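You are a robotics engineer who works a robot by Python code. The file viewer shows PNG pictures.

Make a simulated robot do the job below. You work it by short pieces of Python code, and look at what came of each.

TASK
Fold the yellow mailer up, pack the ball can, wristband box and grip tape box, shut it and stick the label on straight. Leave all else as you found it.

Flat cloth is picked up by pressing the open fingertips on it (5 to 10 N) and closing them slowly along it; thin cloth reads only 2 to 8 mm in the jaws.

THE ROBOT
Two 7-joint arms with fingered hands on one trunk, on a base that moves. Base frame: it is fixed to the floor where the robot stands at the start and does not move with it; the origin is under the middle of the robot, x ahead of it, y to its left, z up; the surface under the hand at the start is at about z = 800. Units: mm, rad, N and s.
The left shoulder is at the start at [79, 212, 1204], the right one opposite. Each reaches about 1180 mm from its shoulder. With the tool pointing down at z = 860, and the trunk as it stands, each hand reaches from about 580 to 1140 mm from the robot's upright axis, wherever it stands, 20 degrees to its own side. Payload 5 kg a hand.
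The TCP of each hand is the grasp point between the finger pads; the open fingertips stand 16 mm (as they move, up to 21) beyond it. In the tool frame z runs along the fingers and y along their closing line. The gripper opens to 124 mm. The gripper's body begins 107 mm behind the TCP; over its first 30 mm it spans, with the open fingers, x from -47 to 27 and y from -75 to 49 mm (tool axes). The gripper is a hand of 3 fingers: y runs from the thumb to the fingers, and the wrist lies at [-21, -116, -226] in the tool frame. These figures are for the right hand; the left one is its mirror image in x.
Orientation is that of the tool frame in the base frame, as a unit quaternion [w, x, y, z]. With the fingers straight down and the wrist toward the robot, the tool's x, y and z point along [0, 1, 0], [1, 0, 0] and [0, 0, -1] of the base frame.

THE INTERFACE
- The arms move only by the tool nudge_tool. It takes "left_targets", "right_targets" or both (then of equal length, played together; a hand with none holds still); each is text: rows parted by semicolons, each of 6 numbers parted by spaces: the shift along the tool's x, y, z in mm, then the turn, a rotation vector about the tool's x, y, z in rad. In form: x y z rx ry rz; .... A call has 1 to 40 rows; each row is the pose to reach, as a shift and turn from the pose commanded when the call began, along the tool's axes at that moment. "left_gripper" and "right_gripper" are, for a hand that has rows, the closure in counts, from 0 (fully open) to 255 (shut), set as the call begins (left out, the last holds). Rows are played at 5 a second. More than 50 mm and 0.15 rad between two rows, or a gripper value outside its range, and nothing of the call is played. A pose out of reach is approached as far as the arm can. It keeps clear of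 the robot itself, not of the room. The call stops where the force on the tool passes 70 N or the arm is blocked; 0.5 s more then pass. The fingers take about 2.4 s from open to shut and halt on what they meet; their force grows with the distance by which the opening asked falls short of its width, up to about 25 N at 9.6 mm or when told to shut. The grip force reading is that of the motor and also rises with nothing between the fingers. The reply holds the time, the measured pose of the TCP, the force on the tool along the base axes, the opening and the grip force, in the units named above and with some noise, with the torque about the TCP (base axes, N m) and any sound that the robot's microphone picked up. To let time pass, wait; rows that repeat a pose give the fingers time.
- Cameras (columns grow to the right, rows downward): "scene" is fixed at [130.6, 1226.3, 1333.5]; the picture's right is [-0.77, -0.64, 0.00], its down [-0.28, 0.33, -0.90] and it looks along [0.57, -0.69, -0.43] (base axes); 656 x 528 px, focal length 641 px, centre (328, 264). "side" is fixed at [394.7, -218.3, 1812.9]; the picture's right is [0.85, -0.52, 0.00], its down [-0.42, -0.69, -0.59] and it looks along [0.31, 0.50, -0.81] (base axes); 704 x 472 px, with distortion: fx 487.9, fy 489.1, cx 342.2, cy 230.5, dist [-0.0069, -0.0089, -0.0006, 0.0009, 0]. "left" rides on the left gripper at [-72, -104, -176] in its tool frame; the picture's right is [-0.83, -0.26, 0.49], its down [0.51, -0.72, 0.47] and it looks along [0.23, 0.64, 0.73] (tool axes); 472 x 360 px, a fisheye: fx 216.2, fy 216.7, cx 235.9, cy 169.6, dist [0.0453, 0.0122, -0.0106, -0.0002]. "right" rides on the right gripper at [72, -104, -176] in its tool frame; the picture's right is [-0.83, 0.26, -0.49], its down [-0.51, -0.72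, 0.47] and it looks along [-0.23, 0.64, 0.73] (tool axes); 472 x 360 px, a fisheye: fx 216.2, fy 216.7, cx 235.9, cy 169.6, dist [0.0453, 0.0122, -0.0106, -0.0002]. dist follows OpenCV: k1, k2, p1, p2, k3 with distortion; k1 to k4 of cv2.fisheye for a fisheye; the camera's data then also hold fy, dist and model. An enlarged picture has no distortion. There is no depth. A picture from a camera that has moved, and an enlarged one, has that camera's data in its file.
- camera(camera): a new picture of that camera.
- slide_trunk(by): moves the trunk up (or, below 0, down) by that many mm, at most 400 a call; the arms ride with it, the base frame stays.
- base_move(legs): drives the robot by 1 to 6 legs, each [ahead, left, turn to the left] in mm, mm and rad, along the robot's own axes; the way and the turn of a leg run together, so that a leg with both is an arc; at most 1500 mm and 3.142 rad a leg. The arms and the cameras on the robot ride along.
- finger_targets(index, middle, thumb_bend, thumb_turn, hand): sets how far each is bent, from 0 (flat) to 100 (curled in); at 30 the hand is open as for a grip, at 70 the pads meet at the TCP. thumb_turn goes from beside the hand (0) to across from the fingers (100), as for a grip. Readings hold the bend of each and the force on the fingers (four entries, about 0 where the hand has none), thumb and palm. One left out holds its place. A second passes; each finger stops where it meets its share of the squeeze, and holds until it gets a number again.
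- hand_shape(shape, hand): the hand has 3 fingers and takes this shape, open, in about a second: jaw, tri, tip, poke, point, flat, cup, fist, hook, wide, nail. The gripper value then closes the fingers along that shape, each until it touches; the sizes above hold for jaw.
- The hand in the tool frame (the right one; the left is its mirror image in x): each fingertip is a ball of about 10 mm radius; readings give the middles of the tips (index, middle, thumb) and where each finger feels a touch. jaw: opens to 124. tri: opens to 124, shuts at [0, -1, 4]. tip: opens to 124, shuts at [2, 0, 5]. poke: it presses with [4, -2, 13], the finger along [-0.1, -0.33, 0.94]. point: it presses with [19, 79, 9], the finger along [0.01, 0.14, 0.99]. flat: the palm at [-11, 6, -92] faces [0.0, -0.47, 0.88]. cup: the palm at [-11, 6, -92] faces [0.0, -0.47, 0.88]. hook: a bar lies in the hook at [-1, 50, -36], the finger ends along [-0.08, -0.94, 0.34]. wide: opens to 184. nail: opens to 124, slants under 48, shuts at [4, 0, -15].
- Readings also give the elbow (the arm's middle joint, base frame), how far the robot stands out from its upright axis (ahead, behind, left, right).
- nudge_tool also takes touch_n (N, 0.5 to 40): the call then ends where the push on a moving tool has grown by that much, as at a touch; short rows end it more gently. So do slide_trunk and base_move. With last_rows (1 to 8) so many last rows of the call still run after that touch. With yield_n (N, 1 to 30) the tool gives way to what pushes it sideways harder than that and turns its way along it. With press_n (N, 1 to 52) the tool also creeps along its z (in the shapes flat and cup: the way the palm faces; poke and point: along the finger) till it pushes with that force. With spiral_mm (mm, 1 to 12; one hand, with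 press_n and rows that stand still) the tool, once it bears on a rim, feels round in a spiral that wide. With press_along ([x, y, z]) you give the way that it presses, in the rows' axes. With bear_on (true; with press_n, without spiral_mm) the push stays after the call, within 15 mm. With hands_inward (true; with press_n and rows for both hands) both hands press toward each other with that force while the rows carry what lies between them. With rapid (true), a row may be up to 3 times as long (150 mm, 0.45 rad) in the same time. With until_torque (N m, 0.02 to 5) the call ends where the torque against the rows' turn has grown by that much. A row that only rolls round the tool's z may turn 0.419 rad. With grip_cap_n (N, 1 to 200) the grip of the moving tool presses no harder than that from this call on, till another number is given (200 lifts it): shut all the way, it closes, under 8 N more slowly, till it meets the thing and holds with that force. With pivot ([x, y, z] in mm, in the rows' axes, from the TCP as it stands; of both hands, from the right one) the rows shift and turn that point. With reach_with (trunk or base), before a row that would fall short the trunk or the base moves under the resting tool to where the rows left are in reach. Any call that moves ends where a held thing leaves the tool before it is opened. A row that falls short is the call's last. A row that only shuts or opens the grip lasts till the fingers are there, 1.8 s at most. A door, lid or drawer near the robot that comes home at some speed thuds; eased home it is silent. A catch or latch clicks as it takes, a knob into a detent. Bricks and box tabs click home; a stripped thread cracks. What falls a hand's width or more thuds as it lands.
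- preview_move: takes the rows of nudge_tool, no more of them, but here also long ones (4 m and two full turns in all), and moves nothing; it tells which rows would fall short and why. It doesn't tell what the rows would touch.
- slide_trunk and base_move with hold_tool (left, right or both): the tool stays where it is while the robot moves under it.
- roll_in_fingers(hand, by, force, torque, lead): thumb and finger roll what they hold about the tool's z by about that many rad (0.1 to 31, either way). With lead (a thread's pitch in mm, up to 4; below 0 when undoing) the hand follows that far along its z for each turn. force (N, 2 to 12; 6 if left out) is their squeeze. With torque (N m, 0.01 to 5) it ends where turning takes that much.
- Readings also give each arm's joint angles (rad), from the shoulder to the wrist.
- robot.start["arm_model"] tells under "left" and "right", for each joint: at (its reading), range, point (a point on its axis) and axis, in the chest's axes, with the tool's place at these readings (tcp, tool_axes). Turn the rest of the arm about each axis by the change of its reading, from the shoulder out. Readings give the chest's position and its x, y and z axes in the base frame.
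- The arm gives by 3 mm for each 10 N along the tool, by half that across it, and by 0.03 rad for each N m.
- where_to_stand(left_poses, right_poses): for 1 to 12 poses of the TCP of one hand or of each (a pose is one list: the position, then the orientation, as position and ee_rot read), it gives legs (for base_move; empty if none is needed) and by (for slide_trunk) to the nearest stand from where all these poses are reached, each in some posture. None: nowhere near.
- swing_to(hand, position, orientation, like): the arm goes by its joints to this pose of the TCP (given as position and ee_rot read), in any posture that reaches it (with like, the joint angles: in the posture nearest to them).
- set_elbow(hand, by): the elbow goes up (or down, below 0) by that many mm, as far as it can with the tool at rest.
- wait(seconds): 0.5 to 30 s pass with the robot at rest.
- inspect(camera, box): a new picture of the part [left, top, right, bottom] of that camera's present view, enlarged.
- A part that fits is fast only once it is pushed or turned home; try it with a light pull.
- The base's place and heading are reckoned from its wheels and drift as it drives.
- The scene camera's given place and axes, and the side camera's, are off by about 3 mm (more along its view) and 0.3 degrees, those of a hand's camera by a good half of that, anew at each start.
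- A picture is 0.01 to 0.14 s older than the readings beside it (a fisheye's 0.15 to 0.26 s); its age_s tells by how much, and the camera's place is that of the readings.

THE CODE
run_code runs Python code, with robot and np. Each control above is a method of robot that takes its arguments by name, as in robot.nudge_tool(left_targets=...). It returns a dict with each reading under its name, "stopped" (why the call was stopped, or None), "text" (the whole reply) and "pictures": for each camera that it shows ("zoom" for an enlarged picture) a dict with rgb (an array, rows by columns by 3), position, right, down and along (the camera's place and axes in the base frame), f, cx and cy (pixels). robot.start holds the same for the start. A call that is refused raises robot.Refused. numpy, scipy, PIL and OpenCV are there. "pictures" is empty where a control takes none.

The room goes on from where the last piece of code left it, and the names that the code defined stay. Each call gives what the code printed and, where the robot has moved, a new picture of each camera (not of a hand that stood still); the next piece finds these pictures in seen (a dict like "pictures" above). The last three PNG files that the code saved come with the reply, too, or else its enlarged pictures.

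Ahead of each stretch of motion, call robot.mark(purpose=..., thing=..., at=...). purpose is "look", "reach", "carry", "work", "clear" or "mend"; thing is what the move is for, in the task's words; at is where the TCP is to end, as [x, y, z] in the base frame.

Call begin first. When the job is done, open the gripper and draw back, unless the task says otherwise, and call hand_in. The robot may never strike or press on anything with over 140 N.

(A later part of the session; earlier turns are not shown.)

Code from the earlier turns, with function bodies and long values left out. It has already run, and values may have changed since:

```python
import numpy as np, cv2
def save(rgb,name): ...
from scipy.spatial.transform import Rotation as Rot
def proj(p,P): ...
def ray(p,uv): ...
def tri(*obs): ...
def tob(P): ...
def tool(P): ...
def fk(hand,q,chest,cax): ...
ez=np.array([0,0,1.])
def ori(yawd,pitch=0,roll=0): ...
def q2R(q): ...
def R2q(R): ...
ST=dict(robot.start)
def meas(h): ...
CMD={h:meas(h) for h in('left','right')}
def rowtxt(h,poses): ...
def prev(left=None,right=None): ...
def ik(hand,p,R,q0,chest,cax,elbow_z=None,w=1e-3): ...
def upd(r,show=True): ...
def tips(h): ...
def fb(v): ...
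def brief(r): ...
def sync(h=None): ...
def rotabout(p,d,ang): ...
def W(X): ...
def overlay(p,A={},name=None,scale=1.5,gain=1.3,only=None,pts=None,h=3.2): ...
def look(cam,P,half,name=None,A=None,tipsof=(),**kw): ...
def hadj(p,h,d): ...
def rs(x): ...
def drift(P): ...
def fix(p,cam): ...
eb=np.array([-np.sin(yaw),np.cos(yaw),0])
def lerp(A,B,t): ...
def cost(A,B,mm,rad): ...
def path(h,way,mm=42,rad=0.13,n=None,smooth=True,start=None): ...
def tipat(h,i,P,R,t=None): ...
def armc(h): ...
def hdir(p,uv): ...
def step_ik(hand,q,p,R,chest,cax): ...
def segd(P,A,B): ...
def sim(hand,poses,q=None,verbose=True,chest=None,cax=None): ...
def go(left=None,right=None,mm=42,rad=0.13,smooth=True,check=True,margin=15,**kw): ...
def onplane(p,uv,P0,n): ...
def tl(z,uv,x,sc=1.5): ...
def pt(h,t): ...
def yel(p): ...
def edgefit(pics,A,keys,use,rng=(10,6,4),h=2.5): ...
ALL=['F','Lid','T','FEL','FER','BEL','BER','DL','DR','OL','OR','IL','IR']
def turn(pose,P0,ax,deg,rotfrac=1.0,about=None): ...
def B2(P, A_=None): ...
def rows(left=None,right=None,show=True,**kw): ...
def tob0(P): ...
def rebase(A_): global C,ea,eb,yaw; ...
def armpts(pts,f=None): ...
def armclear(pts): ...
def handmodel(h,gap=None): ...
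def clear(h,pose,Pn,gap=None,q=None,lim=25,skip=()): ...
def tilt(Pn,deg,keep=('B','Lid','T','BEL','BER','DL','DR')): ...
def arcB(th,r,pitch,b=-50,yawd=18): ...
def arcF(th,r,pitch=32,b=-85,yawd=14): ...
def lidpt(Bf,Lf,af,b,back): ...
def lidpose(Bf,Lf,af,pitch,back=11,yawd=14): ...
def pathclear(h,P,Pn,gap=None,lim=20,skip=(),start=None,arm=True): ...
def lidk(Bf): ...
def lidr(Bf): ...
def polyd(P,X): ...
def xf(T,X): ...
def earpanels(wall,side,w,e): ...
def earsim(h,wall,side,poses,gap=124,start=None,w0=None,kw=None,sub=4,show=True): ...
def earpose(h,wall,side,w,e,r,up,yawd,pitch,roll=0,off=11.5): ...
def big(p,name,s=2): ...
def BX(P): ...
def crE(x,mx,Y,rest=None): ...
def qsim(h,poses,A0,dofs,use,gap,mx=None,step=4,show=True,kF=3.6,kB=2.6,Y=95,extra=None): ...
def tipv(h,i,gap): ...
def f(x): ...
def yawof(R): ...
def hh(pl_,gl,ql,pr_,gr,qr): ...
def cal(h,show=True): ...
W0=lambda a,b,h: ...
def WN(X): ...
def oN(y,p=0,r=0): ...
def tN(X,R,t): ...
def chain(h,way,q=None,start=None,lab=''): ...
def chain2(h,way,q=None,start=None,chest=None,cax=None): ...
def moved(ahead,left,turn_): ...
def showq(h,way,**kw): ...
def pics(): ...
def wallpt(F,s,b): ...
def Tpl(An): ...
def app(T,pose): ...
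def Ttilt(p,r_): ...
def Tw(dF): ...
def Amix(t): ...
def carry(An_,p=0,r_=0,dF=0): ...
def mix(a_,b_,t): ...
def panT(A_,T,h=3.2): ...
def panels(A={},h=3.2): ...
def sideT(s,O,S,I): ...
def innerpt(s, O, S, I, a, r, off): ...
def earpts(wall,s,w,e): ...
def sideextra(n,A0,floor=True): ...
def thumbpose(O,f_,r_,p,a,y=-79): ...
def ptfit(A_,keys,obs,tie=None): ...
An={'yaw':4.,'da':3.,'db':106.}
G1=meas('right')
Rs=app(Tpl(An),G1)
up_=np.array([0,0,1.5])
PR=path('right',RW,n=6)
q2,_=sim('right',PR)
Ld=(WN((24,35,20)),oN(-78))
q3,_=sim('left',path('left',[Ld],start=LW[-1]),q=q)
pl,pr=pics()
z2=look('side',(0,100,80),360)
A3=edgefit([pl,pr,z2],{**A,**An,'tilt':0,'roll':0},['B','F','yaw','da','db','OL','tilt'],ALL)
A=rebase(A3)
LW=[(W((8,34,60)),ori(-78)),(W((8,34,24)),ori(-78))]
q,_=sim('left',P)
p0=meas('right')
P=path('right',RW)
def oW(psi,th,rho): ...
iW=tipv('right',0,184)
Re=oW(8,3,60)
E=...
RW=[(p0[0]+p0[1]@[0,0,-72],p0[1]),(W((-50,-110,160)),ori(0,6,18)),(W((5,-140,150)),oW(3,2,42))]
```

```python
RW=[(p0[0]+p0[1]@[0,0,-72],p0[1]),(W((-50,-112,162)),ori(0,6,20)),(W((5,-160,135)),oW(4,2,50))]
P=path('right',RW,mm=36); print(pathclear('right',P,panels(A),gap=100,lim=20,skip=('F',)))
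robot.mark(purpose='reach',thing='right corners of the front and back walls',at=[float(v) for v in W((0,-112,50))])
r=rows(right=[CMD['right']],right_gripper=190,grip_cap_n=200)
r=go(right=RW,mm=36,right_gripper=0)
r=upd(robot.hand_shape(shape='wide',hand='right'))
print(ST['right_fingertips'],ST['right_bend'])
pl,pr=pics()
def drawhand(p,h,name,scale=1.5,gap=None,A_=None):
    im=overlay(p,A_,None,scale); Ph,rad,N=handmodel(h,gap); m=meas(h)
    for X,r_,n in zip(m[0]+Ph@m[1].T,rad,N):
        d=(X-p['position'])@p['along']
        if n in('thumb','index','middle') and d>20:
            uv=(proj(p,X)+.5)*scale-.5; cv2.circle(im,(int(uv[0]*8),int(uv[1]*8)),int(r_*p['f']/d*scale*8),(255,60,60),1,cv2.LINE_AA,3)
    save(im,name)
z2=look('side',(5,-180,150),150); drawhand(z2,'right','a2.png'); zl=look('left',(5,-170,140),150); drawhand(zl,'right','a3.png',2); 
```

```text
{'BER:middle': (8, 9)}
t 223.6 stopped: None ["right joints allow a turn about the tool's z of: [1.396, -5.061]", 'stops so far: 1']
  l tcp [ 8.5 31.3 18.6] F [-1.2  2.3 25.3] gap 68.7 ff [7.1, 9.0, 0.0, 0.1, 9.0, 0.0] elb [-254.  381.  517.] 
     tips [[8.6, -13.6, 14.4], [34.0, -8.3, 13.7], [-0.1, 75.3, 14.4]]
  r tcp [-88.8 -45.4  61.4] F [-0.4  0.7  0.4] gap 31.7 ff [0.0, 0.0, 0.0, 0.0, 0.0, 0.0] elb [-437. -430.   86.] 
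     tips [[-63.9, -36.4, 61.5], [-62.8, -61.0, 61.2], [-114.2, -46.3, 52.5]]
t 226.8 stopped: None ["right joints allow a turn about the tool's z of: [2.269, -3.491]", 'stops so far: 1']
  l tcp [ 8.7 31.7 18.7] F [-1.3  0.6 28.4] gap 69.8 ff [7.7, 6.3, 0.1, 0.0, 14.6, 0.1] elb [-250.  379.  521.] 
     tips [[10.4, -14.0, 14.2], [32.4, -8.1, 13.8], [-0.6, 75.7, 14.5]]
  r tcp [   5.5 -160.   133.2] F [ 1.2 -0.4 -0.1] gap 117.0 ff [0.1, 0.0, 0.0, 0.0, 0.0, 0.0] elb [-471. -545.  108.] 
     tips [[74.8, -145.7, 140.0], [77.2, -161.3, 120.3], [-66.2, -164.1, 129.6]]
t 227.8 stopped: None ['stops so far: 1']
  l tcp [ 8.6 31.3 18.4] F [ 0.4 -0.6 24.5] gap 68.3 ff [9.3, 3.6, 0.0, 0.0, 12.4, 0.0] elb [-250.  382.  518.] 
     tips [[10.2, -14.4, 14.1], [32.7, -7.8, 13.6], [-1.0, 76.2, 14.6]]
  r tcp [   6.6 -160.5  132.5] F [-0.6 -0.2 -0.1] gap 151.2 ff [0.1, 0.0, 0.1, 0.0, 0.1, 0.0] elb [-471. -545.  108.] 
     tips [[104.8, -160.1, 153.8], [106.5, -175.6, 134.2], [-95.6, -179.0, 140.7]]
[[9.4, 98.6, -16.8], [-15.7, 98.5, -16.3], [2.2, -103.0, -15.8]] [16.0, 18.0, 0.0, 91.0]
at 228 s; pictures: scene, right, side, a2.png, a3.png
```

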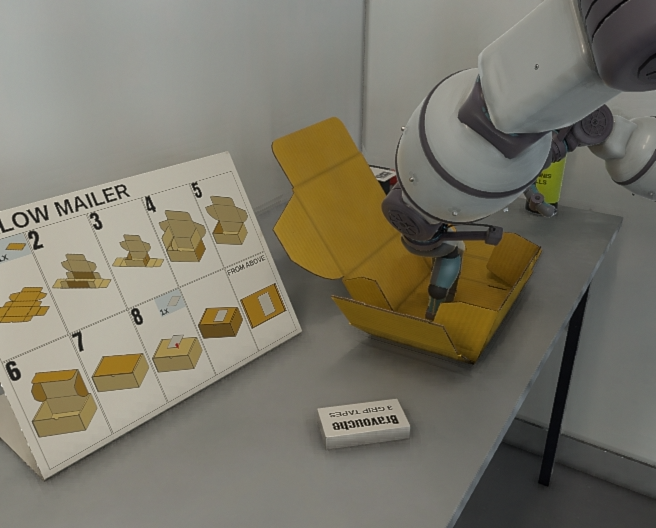

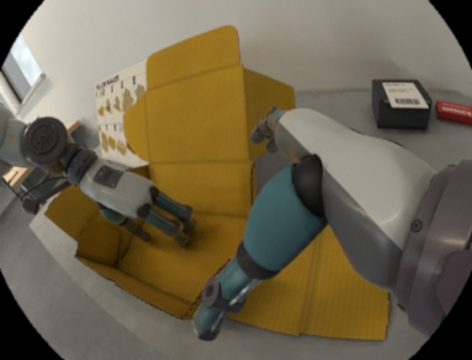

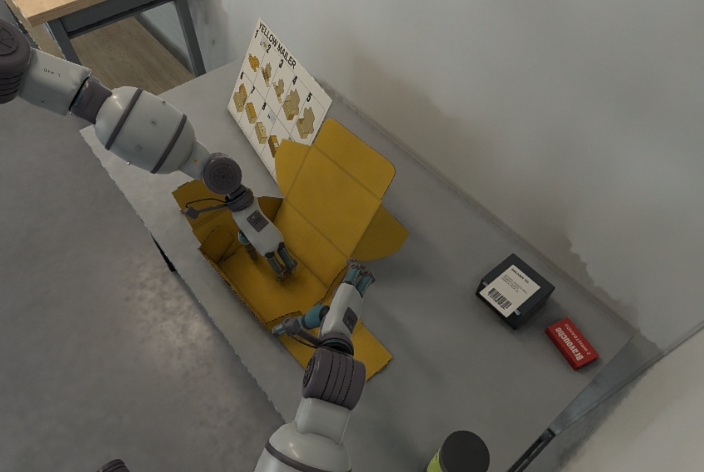

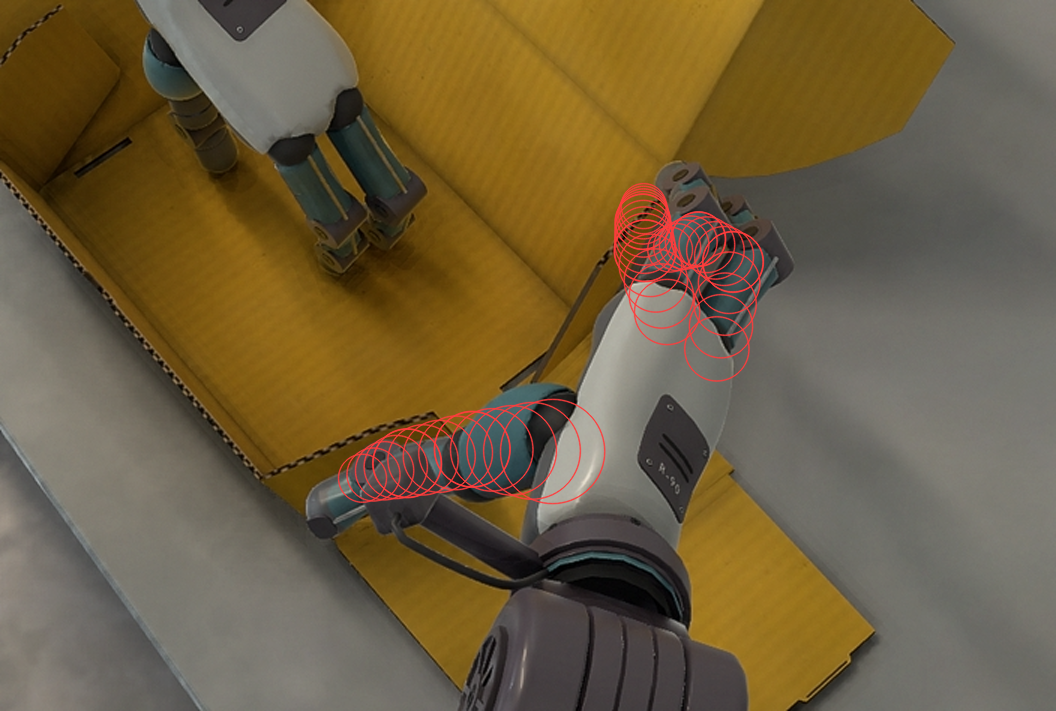

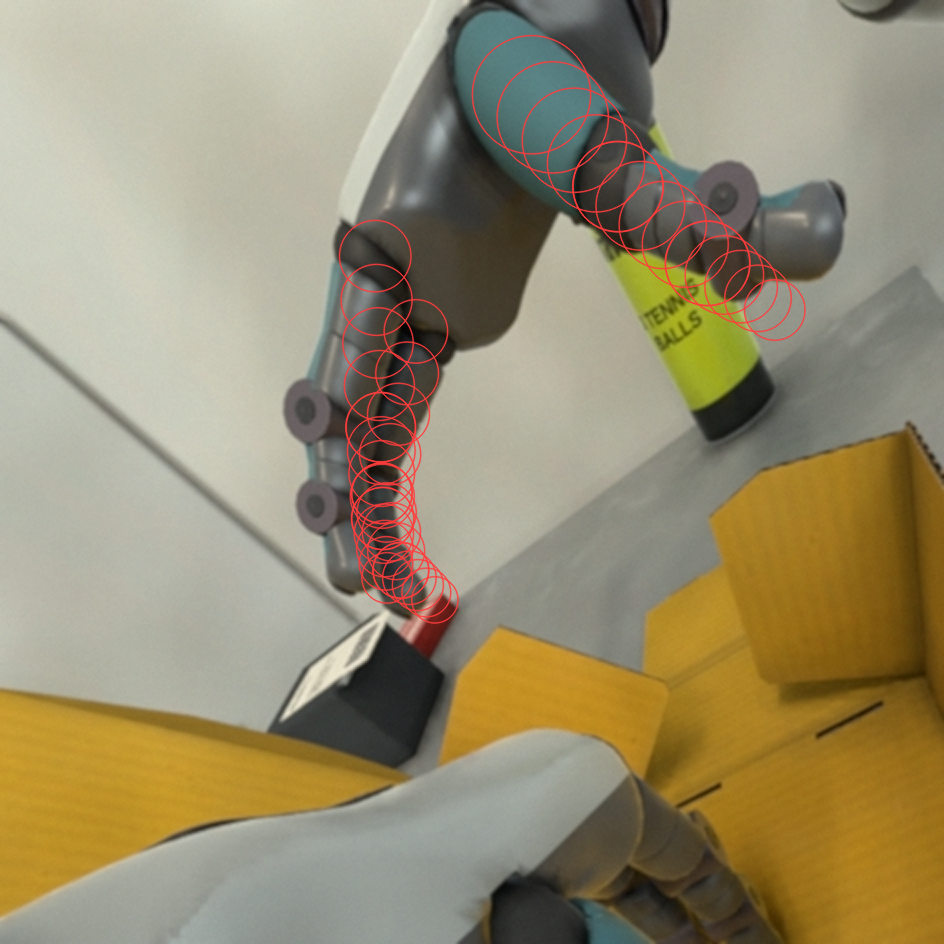

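```python
zr=look('right',(0,-170,140),170); drawhand(zr,'right','a1.png',2,gap=182); drawhand(z2,'right','a2.png',gap=182); drawhand(zl,'right','a3.png',2,gap=182)
```

```text
at 228 s; pictures: a1.png, a2.png, a3.png
```

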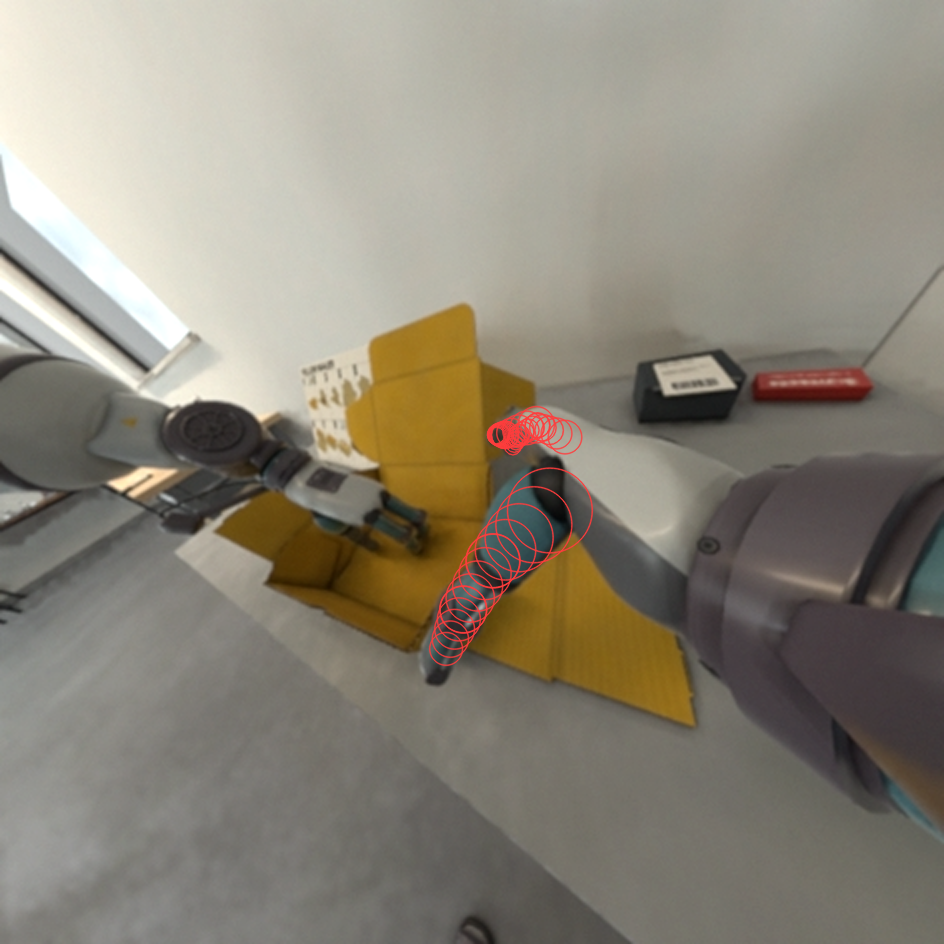

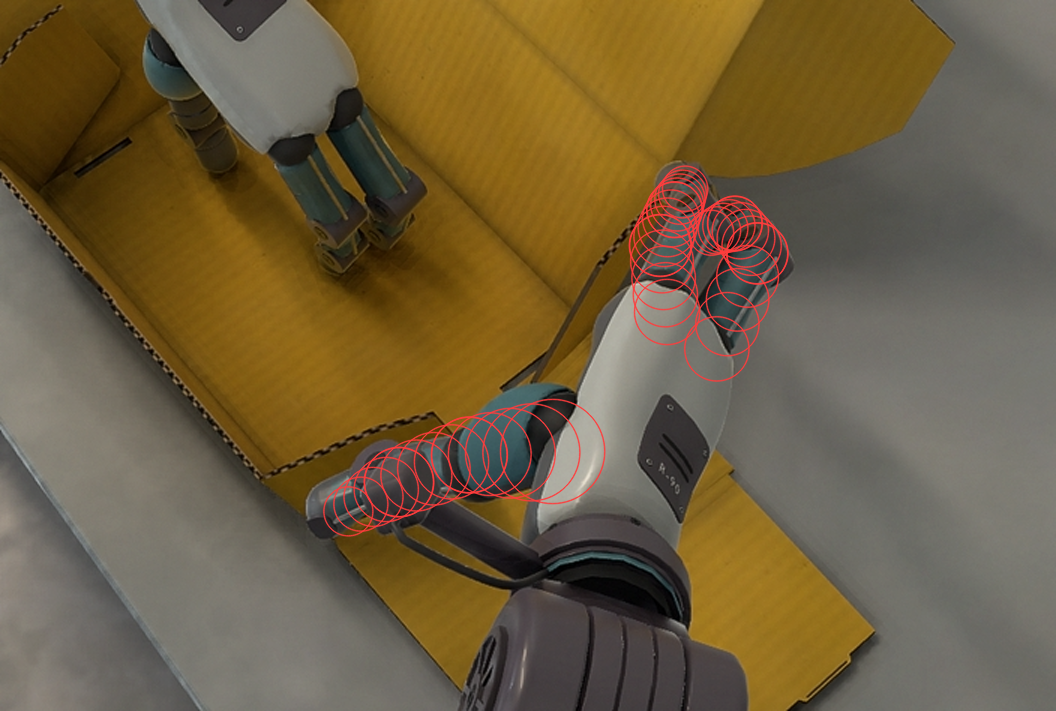

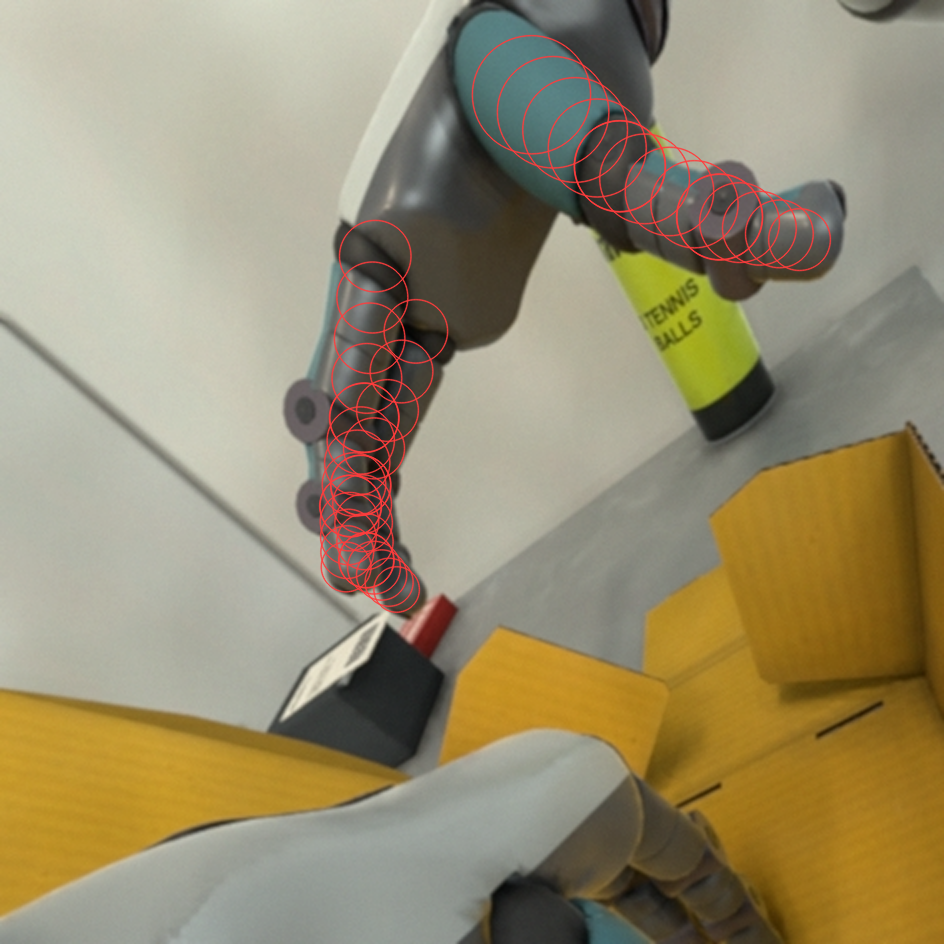

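```python
r=upd(robot.finger_targets(index=3,middle=14,hand='right'))
print(ST['right_fingertips'],ST['right_bend'])
z2=look('side',(60,-180,150),110,'a2.png',None,tipsof=('right',),scale=1.5); zl=look('left',(70,-170,140),110,'a3.png',None,tipsof=('right',),scale=2); zs=look('scene',(5,-170,140),130,'a1.png',None,tipsof=('right',),scale=1.5)
```

```text
t 229.4 stopped: None ['stops so far: 1']
  l tcp [ 8.6 31.2 18.3] F [-0.6 -0.3 24.9] gap 68.4 ff [8.5, 4.0, 0.0, 0.0, 12.3, 0.1] elb [-250.  382.  518.] 
     tips [[10.1, -14.5, 13.9], [32.8, -8.3, 13.9], [-0.3, 76.1, 15.5]]
  r tcp [   6.6 -160.4  132.4] F [ 0.   0.1 -0.6] gap 200.0 ff [0.0, 0.1, 0.1, 0.0, 0.0, 0.0] elb [-471. -545.  108.] 
     tips [[117.7, -160.6, 162.2], [102.2, -164.4, 125.7], [-95.7, -182.2, 141.3]]
[[14.6, 111.7, -23.1], [-14.8, 94.7, -2.2], [0.6, -103.3, -18.8]] [6.0, 19.0, 0.0, 100.0]
at 229 s; pictures: scene, right, side, a2.png, a3.png, a1.png
```

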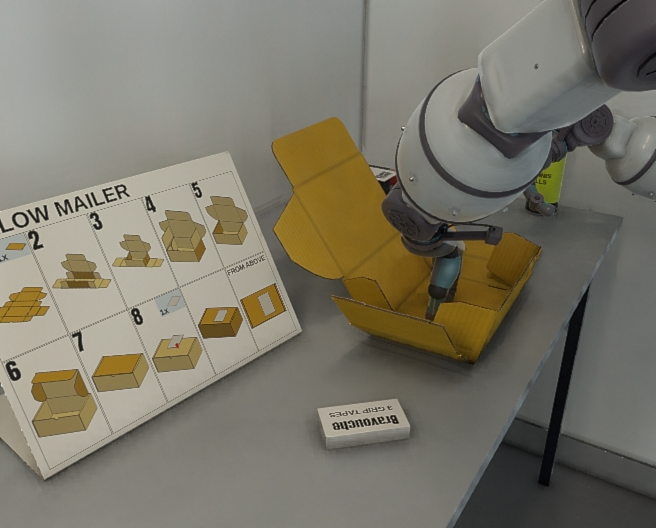

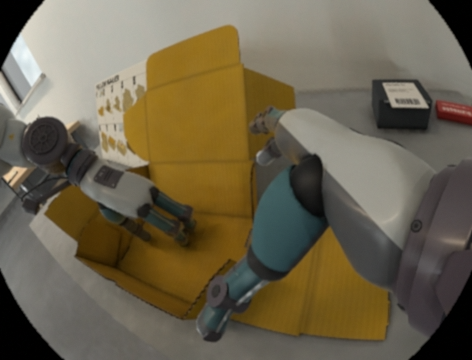

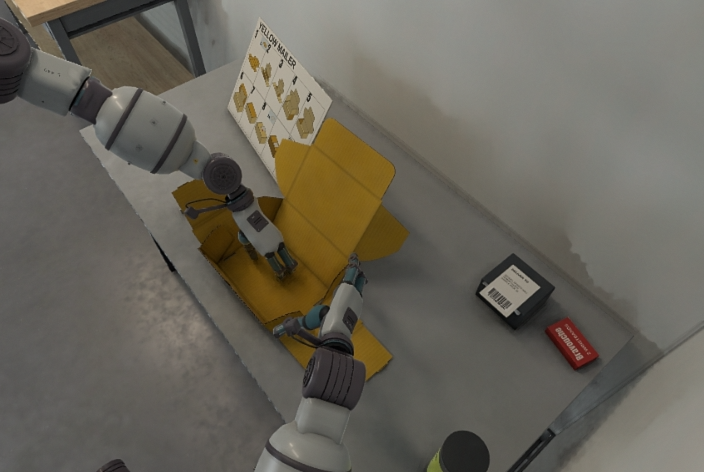

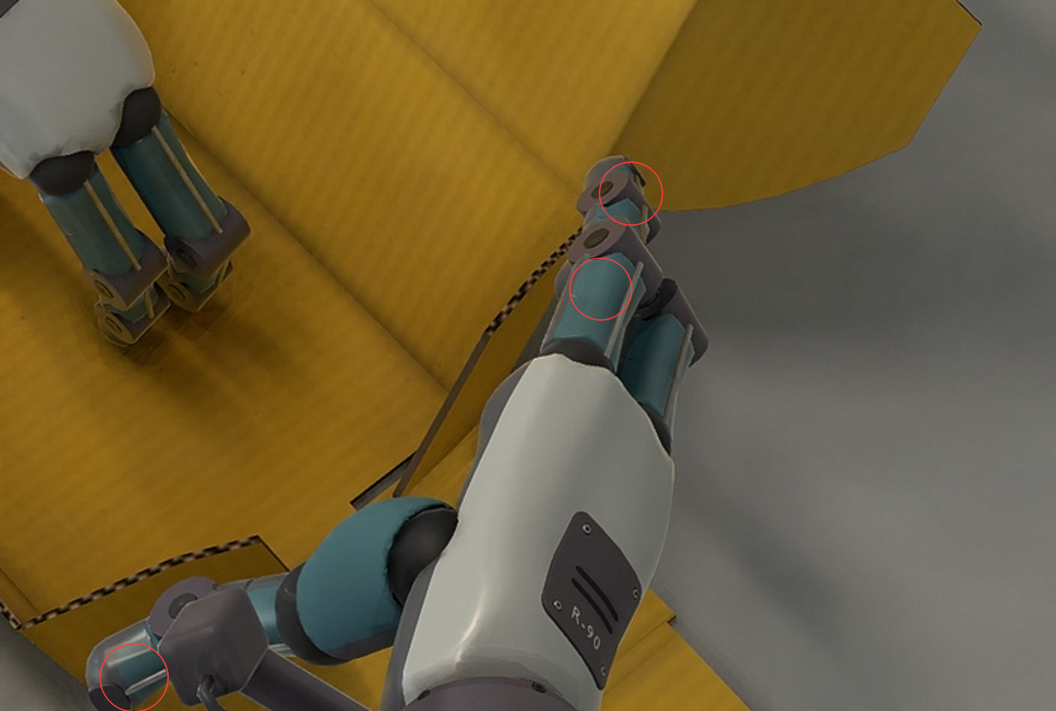

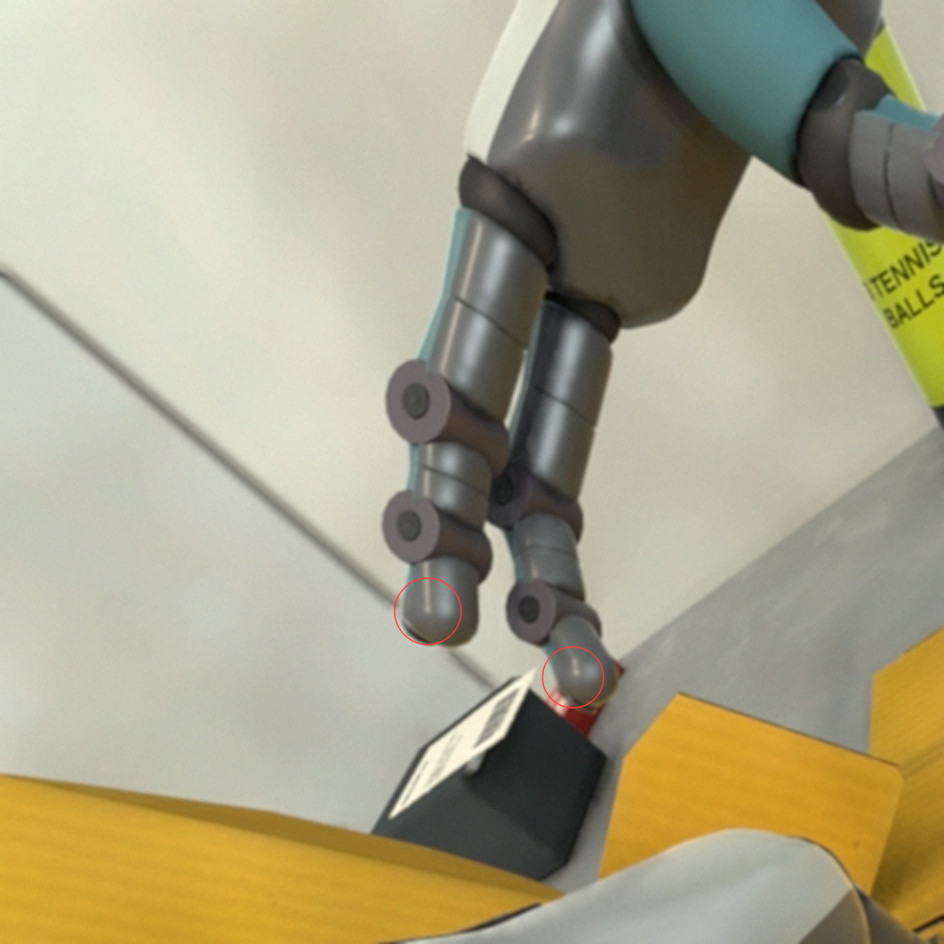

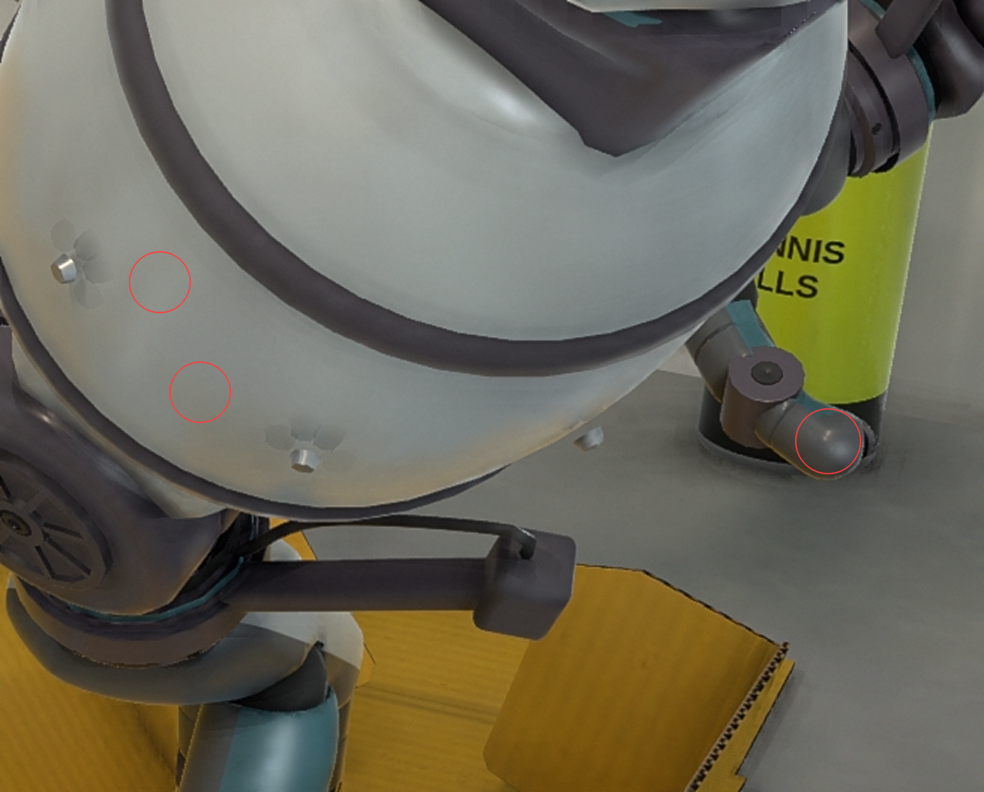

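```python
m=meas('right')
def ontool(p,uv,x):
    d=ray(p,uv); o=p['position']; n=m[1][:,0]; t=((m[0]+n*x-o)@n)/(d@n); return ((o+t*d-m[0])@m[1]).round(1)
print('mid tip',ontool(zl,np.array((579,672))/2,-15),'DIP',ontool(zl,np.array((528,608))/2,-2),'PIP',ontool(zl,np.array((503,490))/2,-1))
print('ix tip',ontool(zl,np.array((434,607))/2,14),'DIP',ontool(zl,np.array((409,524))/2,27),'PIP',ontool(zl,np.array((416,401))/2,28))
print('th tip',ontool(zs,np.array((830,441))/1.5,1),'IP',ontool(zs,np.array((766,372))/1.5,17))
```

```text
mid tip [-15.   91.7  -2.2] DIP [ -2.   90.6 -18.7] PIP [ -1.   81.1 -52.1]
ix tip [ 14.  109.3 -23.1] DIP [ 27.   95.  -34.3] PIP [ 28.   75.9 -58.4]
th tip [   1.  -104.1  -18.6] IP [ 17.  -81.9 -28.9]
at 229 s; pictures: none, as the robot has not moved
```

```python
r=upd(robot.finger_targets(index=0,middle=5,thumb_bend=14,hand='right'))
print(ST['right_fingertips'],ST['right_bend'])
zl=look('left',(5,-170,140),150,'a3.png',None,tipsof=('right',),scale=2); zs=look('scene',(-85,-170,140),70,'a1.png',None,tipsof=('right',),scale=1.5)
```

```text
t 230.7 stopped: None ['stops so far: 1']
  l tcp [ 8.6 31.2 18.3] F [ 1.  -0.5 25.3] gap 68.4 ff [8.5, 4.0, 0.0, 0.0, 12.3, 0.1] elb [-250.  382.  518.] 
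     tips [[10.1, -14.5, 13.9], [32.8, -8.3, 13.9], [-0.3, 76.1, 15.5]]
  r tcp [   6.5 -160.4  132.4] F [0.4 0.  0.4] gap 192.3 ff [0.1, 0.0, 0.1, 0.1, 0.0, 0.0] elb [-471. -545.  108.] 
     tips [[123.6, -164.4, 167.6], [129.7, -172.6, 134.1], [-74.9, -186.3, 116.3]]
[[15.9, 117.6, -29.7], [-15.6, 121.9, -14.9], [-22.8, -83.6, -6.8]] [0.0, 6.0, 23.0, 100.0]
at 231 s; pictures: scene, right, side, a3.png, a1.png
```

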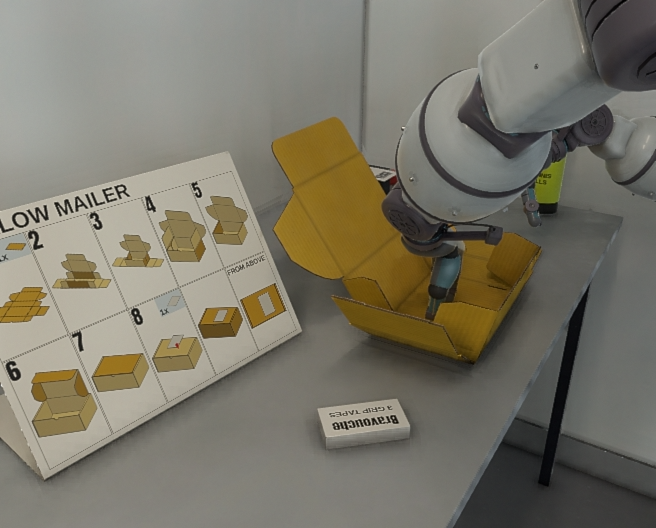

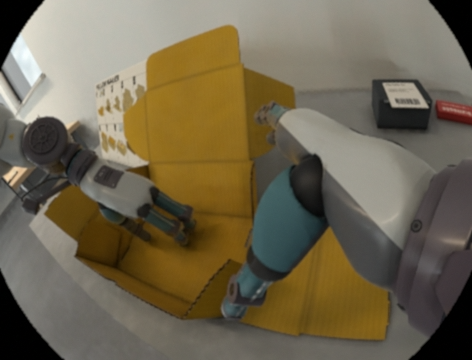

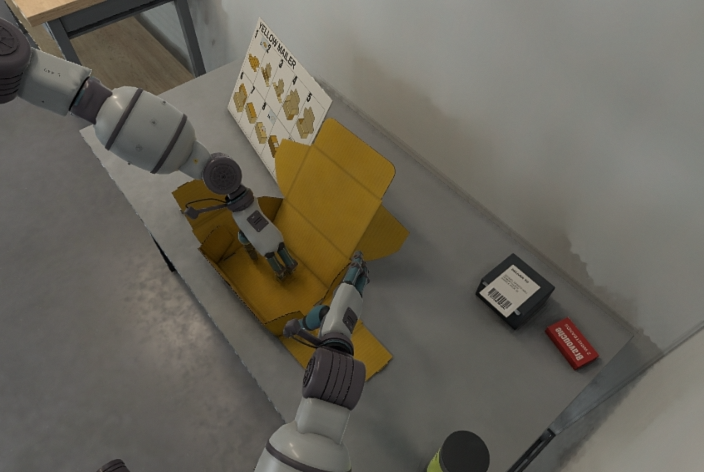

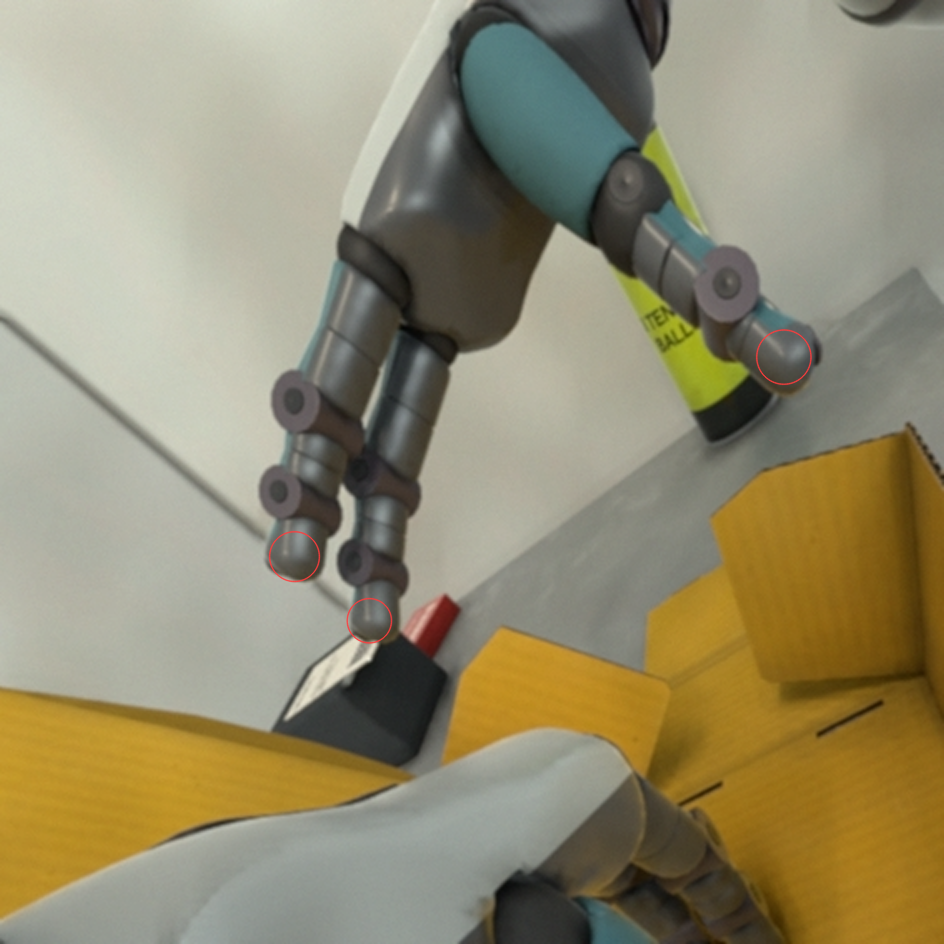

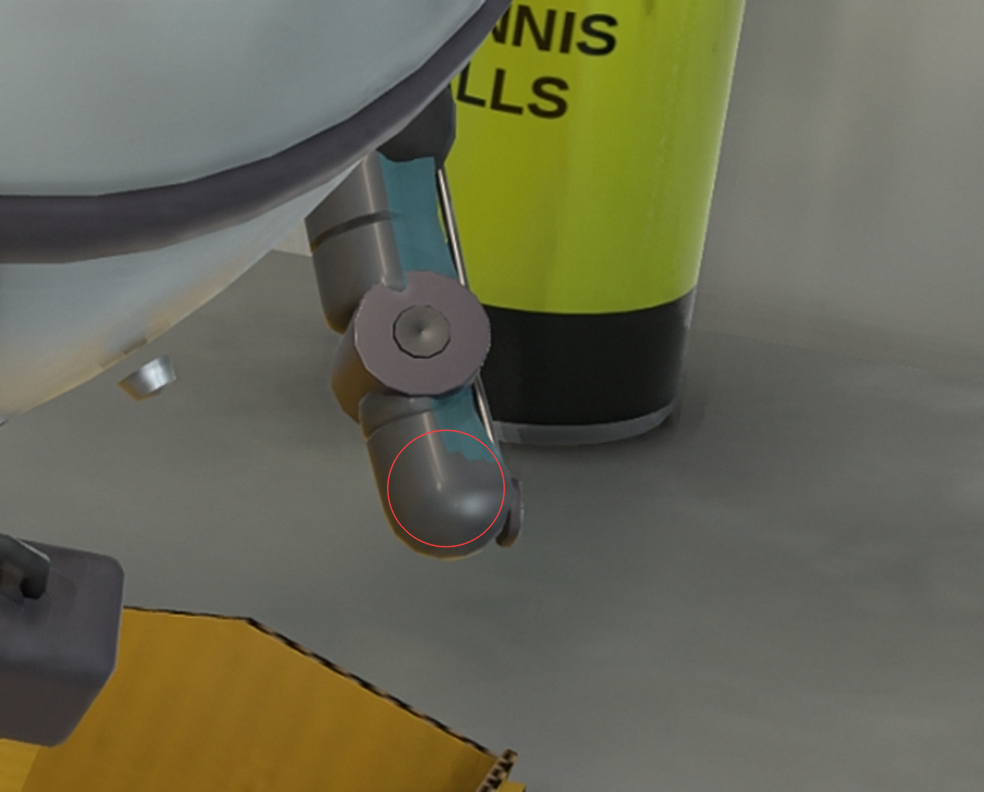

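```python
m=meas('right')
print('mid tip',ontool(zl,np.array((373,619))/2,-15.6),'DIP',ontool(zl,np.array((353,562))/2,-2.5),'PIP',ontool(zl,np.array((360,471))/2,-1))
print('ix tip',ontool(zl,np.array((295,553))/2,16),'DIP',ontool(zl,np.array((279,491))/2,29),'PIP',ontool(zl,np.array((294,401))/2,29))
for lab,u1,u2 in(('tip',(783,360),(443,492)),('IPdisc',(727,284),(421,331))):
    X,e=tri((zl,np.array(u1)/2),(zs,np.array(u2)/1.5)); print(lab,((X-m[0])@m[1]).round(1),e)
print('MCP',ontool(zl,np.array((627,182))/2,14))
```

```text
mid tip [-15.6 119.5 -13.9] DIP [ -2.5 107.  -28.7] PIP [ -1.   84.9 -55.7]
ix tip [ 16.  116.3 -30. ] DIP [ 29.  100.3 -39.9] PIP [ 29.   78.4 -61.8]
tip [-24.5 -83.2  -6.9] [0.0, 0.0]
IPdisc [ -2.5 -75.1 -24. ] [0.3, 0.3]
MCP [ 14.  -59.4 -56.7]
at 231 s; pictures: none, as the robot has not moved
```

```python
_hm0=handmodel
CH={'thumb':[([-23,-83.5,-7],10.5),([-15,-73,-28],12.5),([0,-56,-62],15),([8,-42,-108],20)],
    'index':[([16,117.6,-29.7],10),([16,101,-40],11.5),([15.5,79,-62],12.5),([14,36,-98],13)],
    'middle':[([-15.6,121.9,-14.9],10),([-15,108.5,-29],11.5),([-14.5,86,-56],12.5),([-14,44,-98],13)]}
def handmodel(h,gap=None):
    if not isinstance(gap,str): return _hm0(h,gap)
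    P,Rr,N=_hm0(h,124); k=~np.isin(N,list(CH)); P,Rr,N=list(P[k]),list(Rr[k]),list(N[k])
    for n,c in CH.items():
        for (a,ra),(b,rb) in zip(c[:-1],c[1:]):
            for t in np.linspace(0,1,7): P.append(np.array(a)*(1-t)+np.array(b)*t); Rr.append(ra*(1-t)+rb*t); N.append(n)
    return np.array(P,float),np.array(Rr),np.array(N)
mC=np.array(CH['middle'][0][0]); tC=np.array(CH['thumb'][0][0]); iC=np.array(CH['index'][0][0])
pl,pr=pics(); z2=look('side',(0,0,80),330)
A3=edgefit([pl,pr,z2],A,['B','F','yaw','da','db'],ALL); A=rebase(A3); print(A)
Re=oW(8,1,68); Rh=oW(1.3,1.5,68)
E=[tipat('right',1,(134,-150,80),oW(7,1,62),mC),tipat('right',1,(136,-146,42),Re,mC),tipat('right',1,(140,-120,42),Re,mC),tipat('right',1,(122,-119,45),Re,mC),tipat('right',1,(106,-119,48),Re,mC),tipat('right',1,(106,-119,48),oW(4,1.5,68),mC),tipat('right',1,(106,-119,48),Rh,mC)]
for p in E: print(tob(p[0]).round(0),[BX(p[0]+p[1]@t).round(0).tolist() for t in(iC,mC,tC)],clear('right',p,panels(A,1.6),gap='C',lim=10))
o,mx=qsim('right',E,A,['F','B','FER','BER'],['F','B','FER','BER','DR','Lid'],'C',mx={'FER':133,'BER':133},kB=2.3,step=3)
showq('right',E)
```

```text
fit {'B': 54.67, 'F': 75.61, 'yaw': 0.91, 'da': -1.26, 'db': -1.12} 510 med 0.92
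{'yaw': 0.0, 'da': 0.0, 'db': 0.0, 'B': 54.67, 'Lid': -0.5, 'F': 75.61, 'DR': -43, 'BER': 71, 'T': 0, 'DL': 0, 'FER': 73, 'BEL': 72, 'FEL': 73, 'OL': 40, 'SL': 7, 'IL': 7, 'tilt': 0}
[  10. -145.   85.] [[129.0, -149.0, 115.0], [134.0, -150.0, 80.0], [-70.0, -172.0, 66.0]] {}
[  12. -144.   49.] [[131.0, -149.0, 77.0], [136.0, -146.0, 42.0], [-68.0, -170.0, 29.0]] {}
[  16. -118.   49.] [[135.0, -123.0, 77.0], [140.0, -120.0, 42.0], [-64.0, -144.0, 29.0]] {'B:middle': 2, 'B:index': -11, 'Lid:index': -3, 'FER:thumb': 0, 'BER:middle': 3, 'BER:index': -12, 'DR:index': -2}
[  -2. -117.   52.] [[117.0, -122.0, 80.0], [122.0, -119.0, 45.0], [-82.0, -143.0, 32.0]] {'F:thumb': 7, 'B:middle': -11, 'B:index': 4, 'FER:thumb': 4, 'BER:middle': -10, 'BER:index': -12}
[ -18. -117.   55.] [[101.0, -122.0, 83.0], [106.0, -119.0, 48.0], [-98.0, -143.0, 35.0]] {'F:thumb': 7, 'B:middle': -5, 'FER:thumb': 8, 'BER:middle': -12, 'BER:index': -13}
[ -17. -108.   54.] [[101.0, -121.0, 83.0], [106.0, -119.0, 48.0], [-99.0, -129.0, 33.0]] {'F:thumb': -4, 'B:middle': -5, 'FER:thumb': -3, 'BER:middle': -13, 'BER:index': -13}
[ -17. -102.   54.] [[101.0, -121.0, 83.0], [106.0, -119.0, 48.0], [-99.0, -119.0, 33.0]] {'F:thumb': -10, 'B:middle': -5, 'FER:thumb': -9, 'BER:middle': -12, 'BER:index': -14}
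1 F 76 B 55 FER 76 BER 76 []
2 F 76 B 70 FER 76 BER 76 ['B:index6 h80 -0', 'FER:thumb0 h28 2', 'BER:index6 h80 1', 'DR:index4 h79 3']
3 F 76 B 83 FER 76 BER 76 ['B:index6 h83 -0', 'FER:thumb0 h31 5', 'BER:index6 h83 1']
4 F 76 B 93 FER 76 BER 72 ['B:index6 h86 -1', 'BER:index6 h86 -0']
5 F 82 B 95 FER 76 BER 61 ['F:thumb2 h37 -1', 'B:index6 h86 -1', 'FER:thumb2 h37 0', 'BER:index6 h86 -0']
6 F 92 B 96 FER 76 BER 51 ['F:thumb5 h45 -1', 'B:index8 h87 -2', 'FER:thumb5 h45 -0', 'BER:index8 h87 -1', 'DR:index8 h87 6']
   [  10. -145.   85.] [ 0.33  0.4  -0.26  1.84  1.17 -0.81  0.45] e0 elb [-487. -531.  105.] {'can': 107, 'tab': 74, 'wall': 68, 'board': 526}
   [  12. -144.   49.] [ 0.32  0.37 -0.25  1.71  1.4  -0.76  0.24] e0 elb [-492. -520.  100.] {'can': 97, 'tab': 30, 'wall': 83, 'board': 522}
   [  16. -118.   49.] [ 0.34  0.35 -0.28  1.7   1.35 -0.75  0.27] e0 elb [-484. -505.   96.] {'can': 118, 'tab': 28, 'wall': 99, 'board': 497}
   [  -2. -117.   52.] [ 0.31  0.35 -0.28  1.75  1.33 -0.74  0.29] e0 elb [-499. -510.   95.] {'can': 127, 'tab': 33, 'wall': 93, 'board': 505}
   [ -18. -117.   55.] [ 0.27  0.36 -0.28  1.79  1.31 -0.73  0.31] e0 elb [-513. -514.   95.] {'can': 132, 'tab': 39, 'wall': 87, 'board': 513}
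   [ -17. -108.   54.] [ 0.24  0.33 -0.28  1.82  1.21 -0.68  0.38] e0 elb [-528. -502.   89.] {'can': 152, 'tab': 43, 'wall': 99, 'board': 507}
   [ -17. -102.   54.] [ 0.22  0.3  -0.27  1.84  1.13 -0.65  0.43] e0 elb [-538. -490.   85.] {'can': 166, 'tab': 47, 'wall': 110, 'board': 503}
at 231 s; pictures: 672_zoom.png
```

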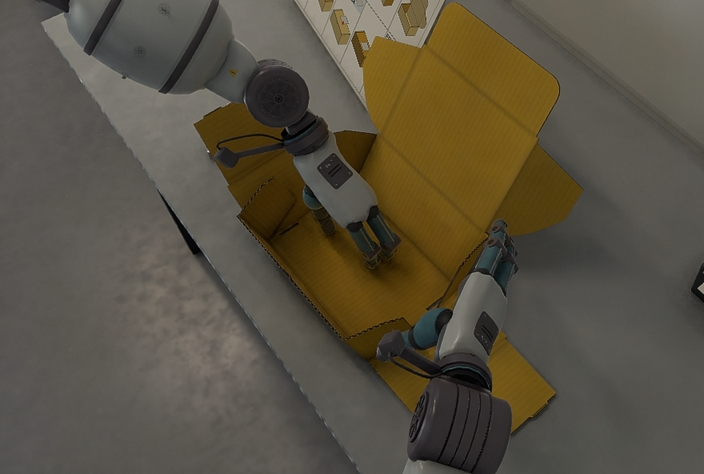

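```python
Rh=oW(0.3,-7,70)
E=[tipat('right',1,(124,-152,70),oW(7,-3,58),mC),tipat('right',1,(132,-146,24),oW(7,-6,64),mC),tipat('right',1,(136,-122,23),oW(7,-6,64),mC),tipat('right',1,(118,-121,29),oW(6,-7,67),mC),tipat('right',1,(104,-122,34),oW(6,-7,70),mC),tipat('right',1,(103,-123,35),oW(3.5,-7,70),mC),tipat('right',1,(103,-123,35),Rh,mC)]
for p in E: print(tob(p[0]).round(0),[BX(p[0]+p[1]@t).round(0).tolist() for t in(iC,mC,tC)],clear('right',p,panels(A,1.6),gap='C',lim=10))
o,mx=qsim('right',E,A,['F','B','FER','BER'],['F','B','FER','BER','DR','Lid'],'C',mx={'FER':133,'BER':133},kB=2.3,step=3)
showq('right',E)
```

```text
[   1. -146.   82.] [[121.0, -148.0, 105.0], [124.0, -152.0, 70.0], [-80.0, -174.0, 70.0]] {'BER:index': 7}
[  10. -141.   44.] [[131.0, -146.0, 59.0], [132.0, -146.0, 24.0], [-72.0, -167.0, 35.0]] {'B:index': 10}
[  14. -117.   43.] [[135.0, -122.0, 58.0], [136.0, -122.0, 23.0], [-68.0, -143.0, 34.0]] {'B:middle': 7, 'B:index': -9, 'FER:thumb': 0, 'BER:middle': 8, 'BER:index': -8}
[  -3. -114.   52.] [[118.0, -122.0, 64.0], [118.0, -121.0, 29.0], [-86.0, -138.0, 44.0]] {'F:thumb': 2, 'B:middle': -6, 'B:index': -5, 'FER:thumb': 0, 'BER:middle': -5, 'BER:index': -12}
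[ -17. -115.   58.] [[104.0, -125.0, 69.0], [104.0, -122.0, 34.0], [-100.0, -139.0, 49.0]] {'F:thumb': 2, 'B:middle': -11, 'B:index': 9, 'FER:thumb': 4, 'BER:middle': -11, 'BER:index': -13}
[ -18. -111.   59.] [[103.0, -126.0, 70.0], [103.0, -123.0, 35.0], [-102.0, -131.0, 50.0]] {'F:thumb': -3, 'B:middle': -10, 'FER:thumb': -2, 'BER:middle': -12, 'BER:index': -13}
[ -17. -104.   59.] [[103.0, -126.0, 70.0], [103.0, -123.0, 35.0], [-102.0, -119.0, 50.0]] {'F:thumb': -11, 'B:middle': -10, 'FER:thumb': -10, 'BER:middle': -12, 'BER:index': -12}
1 F 76 B 55 FER 76 BER 76 []
2 F 76 B 67 FER 76 BER 76 ['B:index8 h66 -0', 'FER:thumb0 h34 1', 'BER:index6 h64 1']
3 F 76 B 81 FER 76 BER 76 ['F:thumb0 h44 2', 'B:index6 h70 -0', 'FER:thumb0 h44 0', 'BER:index6 h70 1']
4 F 76 B 89 FER 76 BER 76 ['F:thumb0 h49 2', 'B:index6 h74 -0', 'FER:thumb0 h49 4', 'BER:index6 h74 1']
5 F 81 B 90 FER 76 BER 76 ['F:thumb2 h54 -0', 'B:index6 h75 -0', 'FER:thumb1 h52 1', 'BER:index6 h75 1']
6 F 91 B 92 FER 76 BER 76 ['F:thumb5 h61 -0', 'B:index6 h75 -0', 'FER:thumb5 h61 1', 'BER:index6 h75 1']
   [   1. -146.   82.] [ 0.34  0.41 -0.26  1.88  1.06 -0.9   0.57] e0 elb [-483. -533.  106.] {'can': 114, 'tab': 87, 'wall': 68, 'board': 527}
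   [  10. -141.   44.] [ 0.34  0.37 -0.26  1.75  1.2  -0.85  0.47] e0 elb [-484. -519.  101.] {'can': 106, 'tab': 47, 'wall': 84, 'board': 516}
   [  14. -117.   43.] [ 0.36  0.34 -0.29  1.74  1.15 -0.84  0.49] e0 elb [-476. -503.   97.] {'can': 120, 'tab': 45, 'wall': 101, 'board': 492}
   [  -3. -114.   52.] [ 0.31  0.34 -0.27  1.79  1.16 -0.83  0.53] e0 elb [-497. -502.   93.] {'can': 134, 'tab': 46, 'wall': 101, 'board': 501}
   [ -17. -115.   58.] [ 0.27  0.34 -0.25  1.81  1.21 -0.81  0.51] e0 elb [-514. -503.   91.] {'can': 135, 'tab': 46, 'wall': 98, 'board': 511}
   [ -18. -111.   59.] [ 0.25  0.32 -0.25  1.83  1.15 -0.78  0.56] e0 elb [-523. -496.   88.] {'can': 146, 'tab': 49, 'wall': 105, 'board': 510}
   [ -17. -104.   59.] [ 0.23  0.29 -0.25  1.86  1.06 -0.76  0.63] e0 elb [-535. -483.   83.] {'can': 162, 'tab': 53, 'wall': 118, 'board': 505}
at 231 s; pictures: none, as the robot has not moved
```

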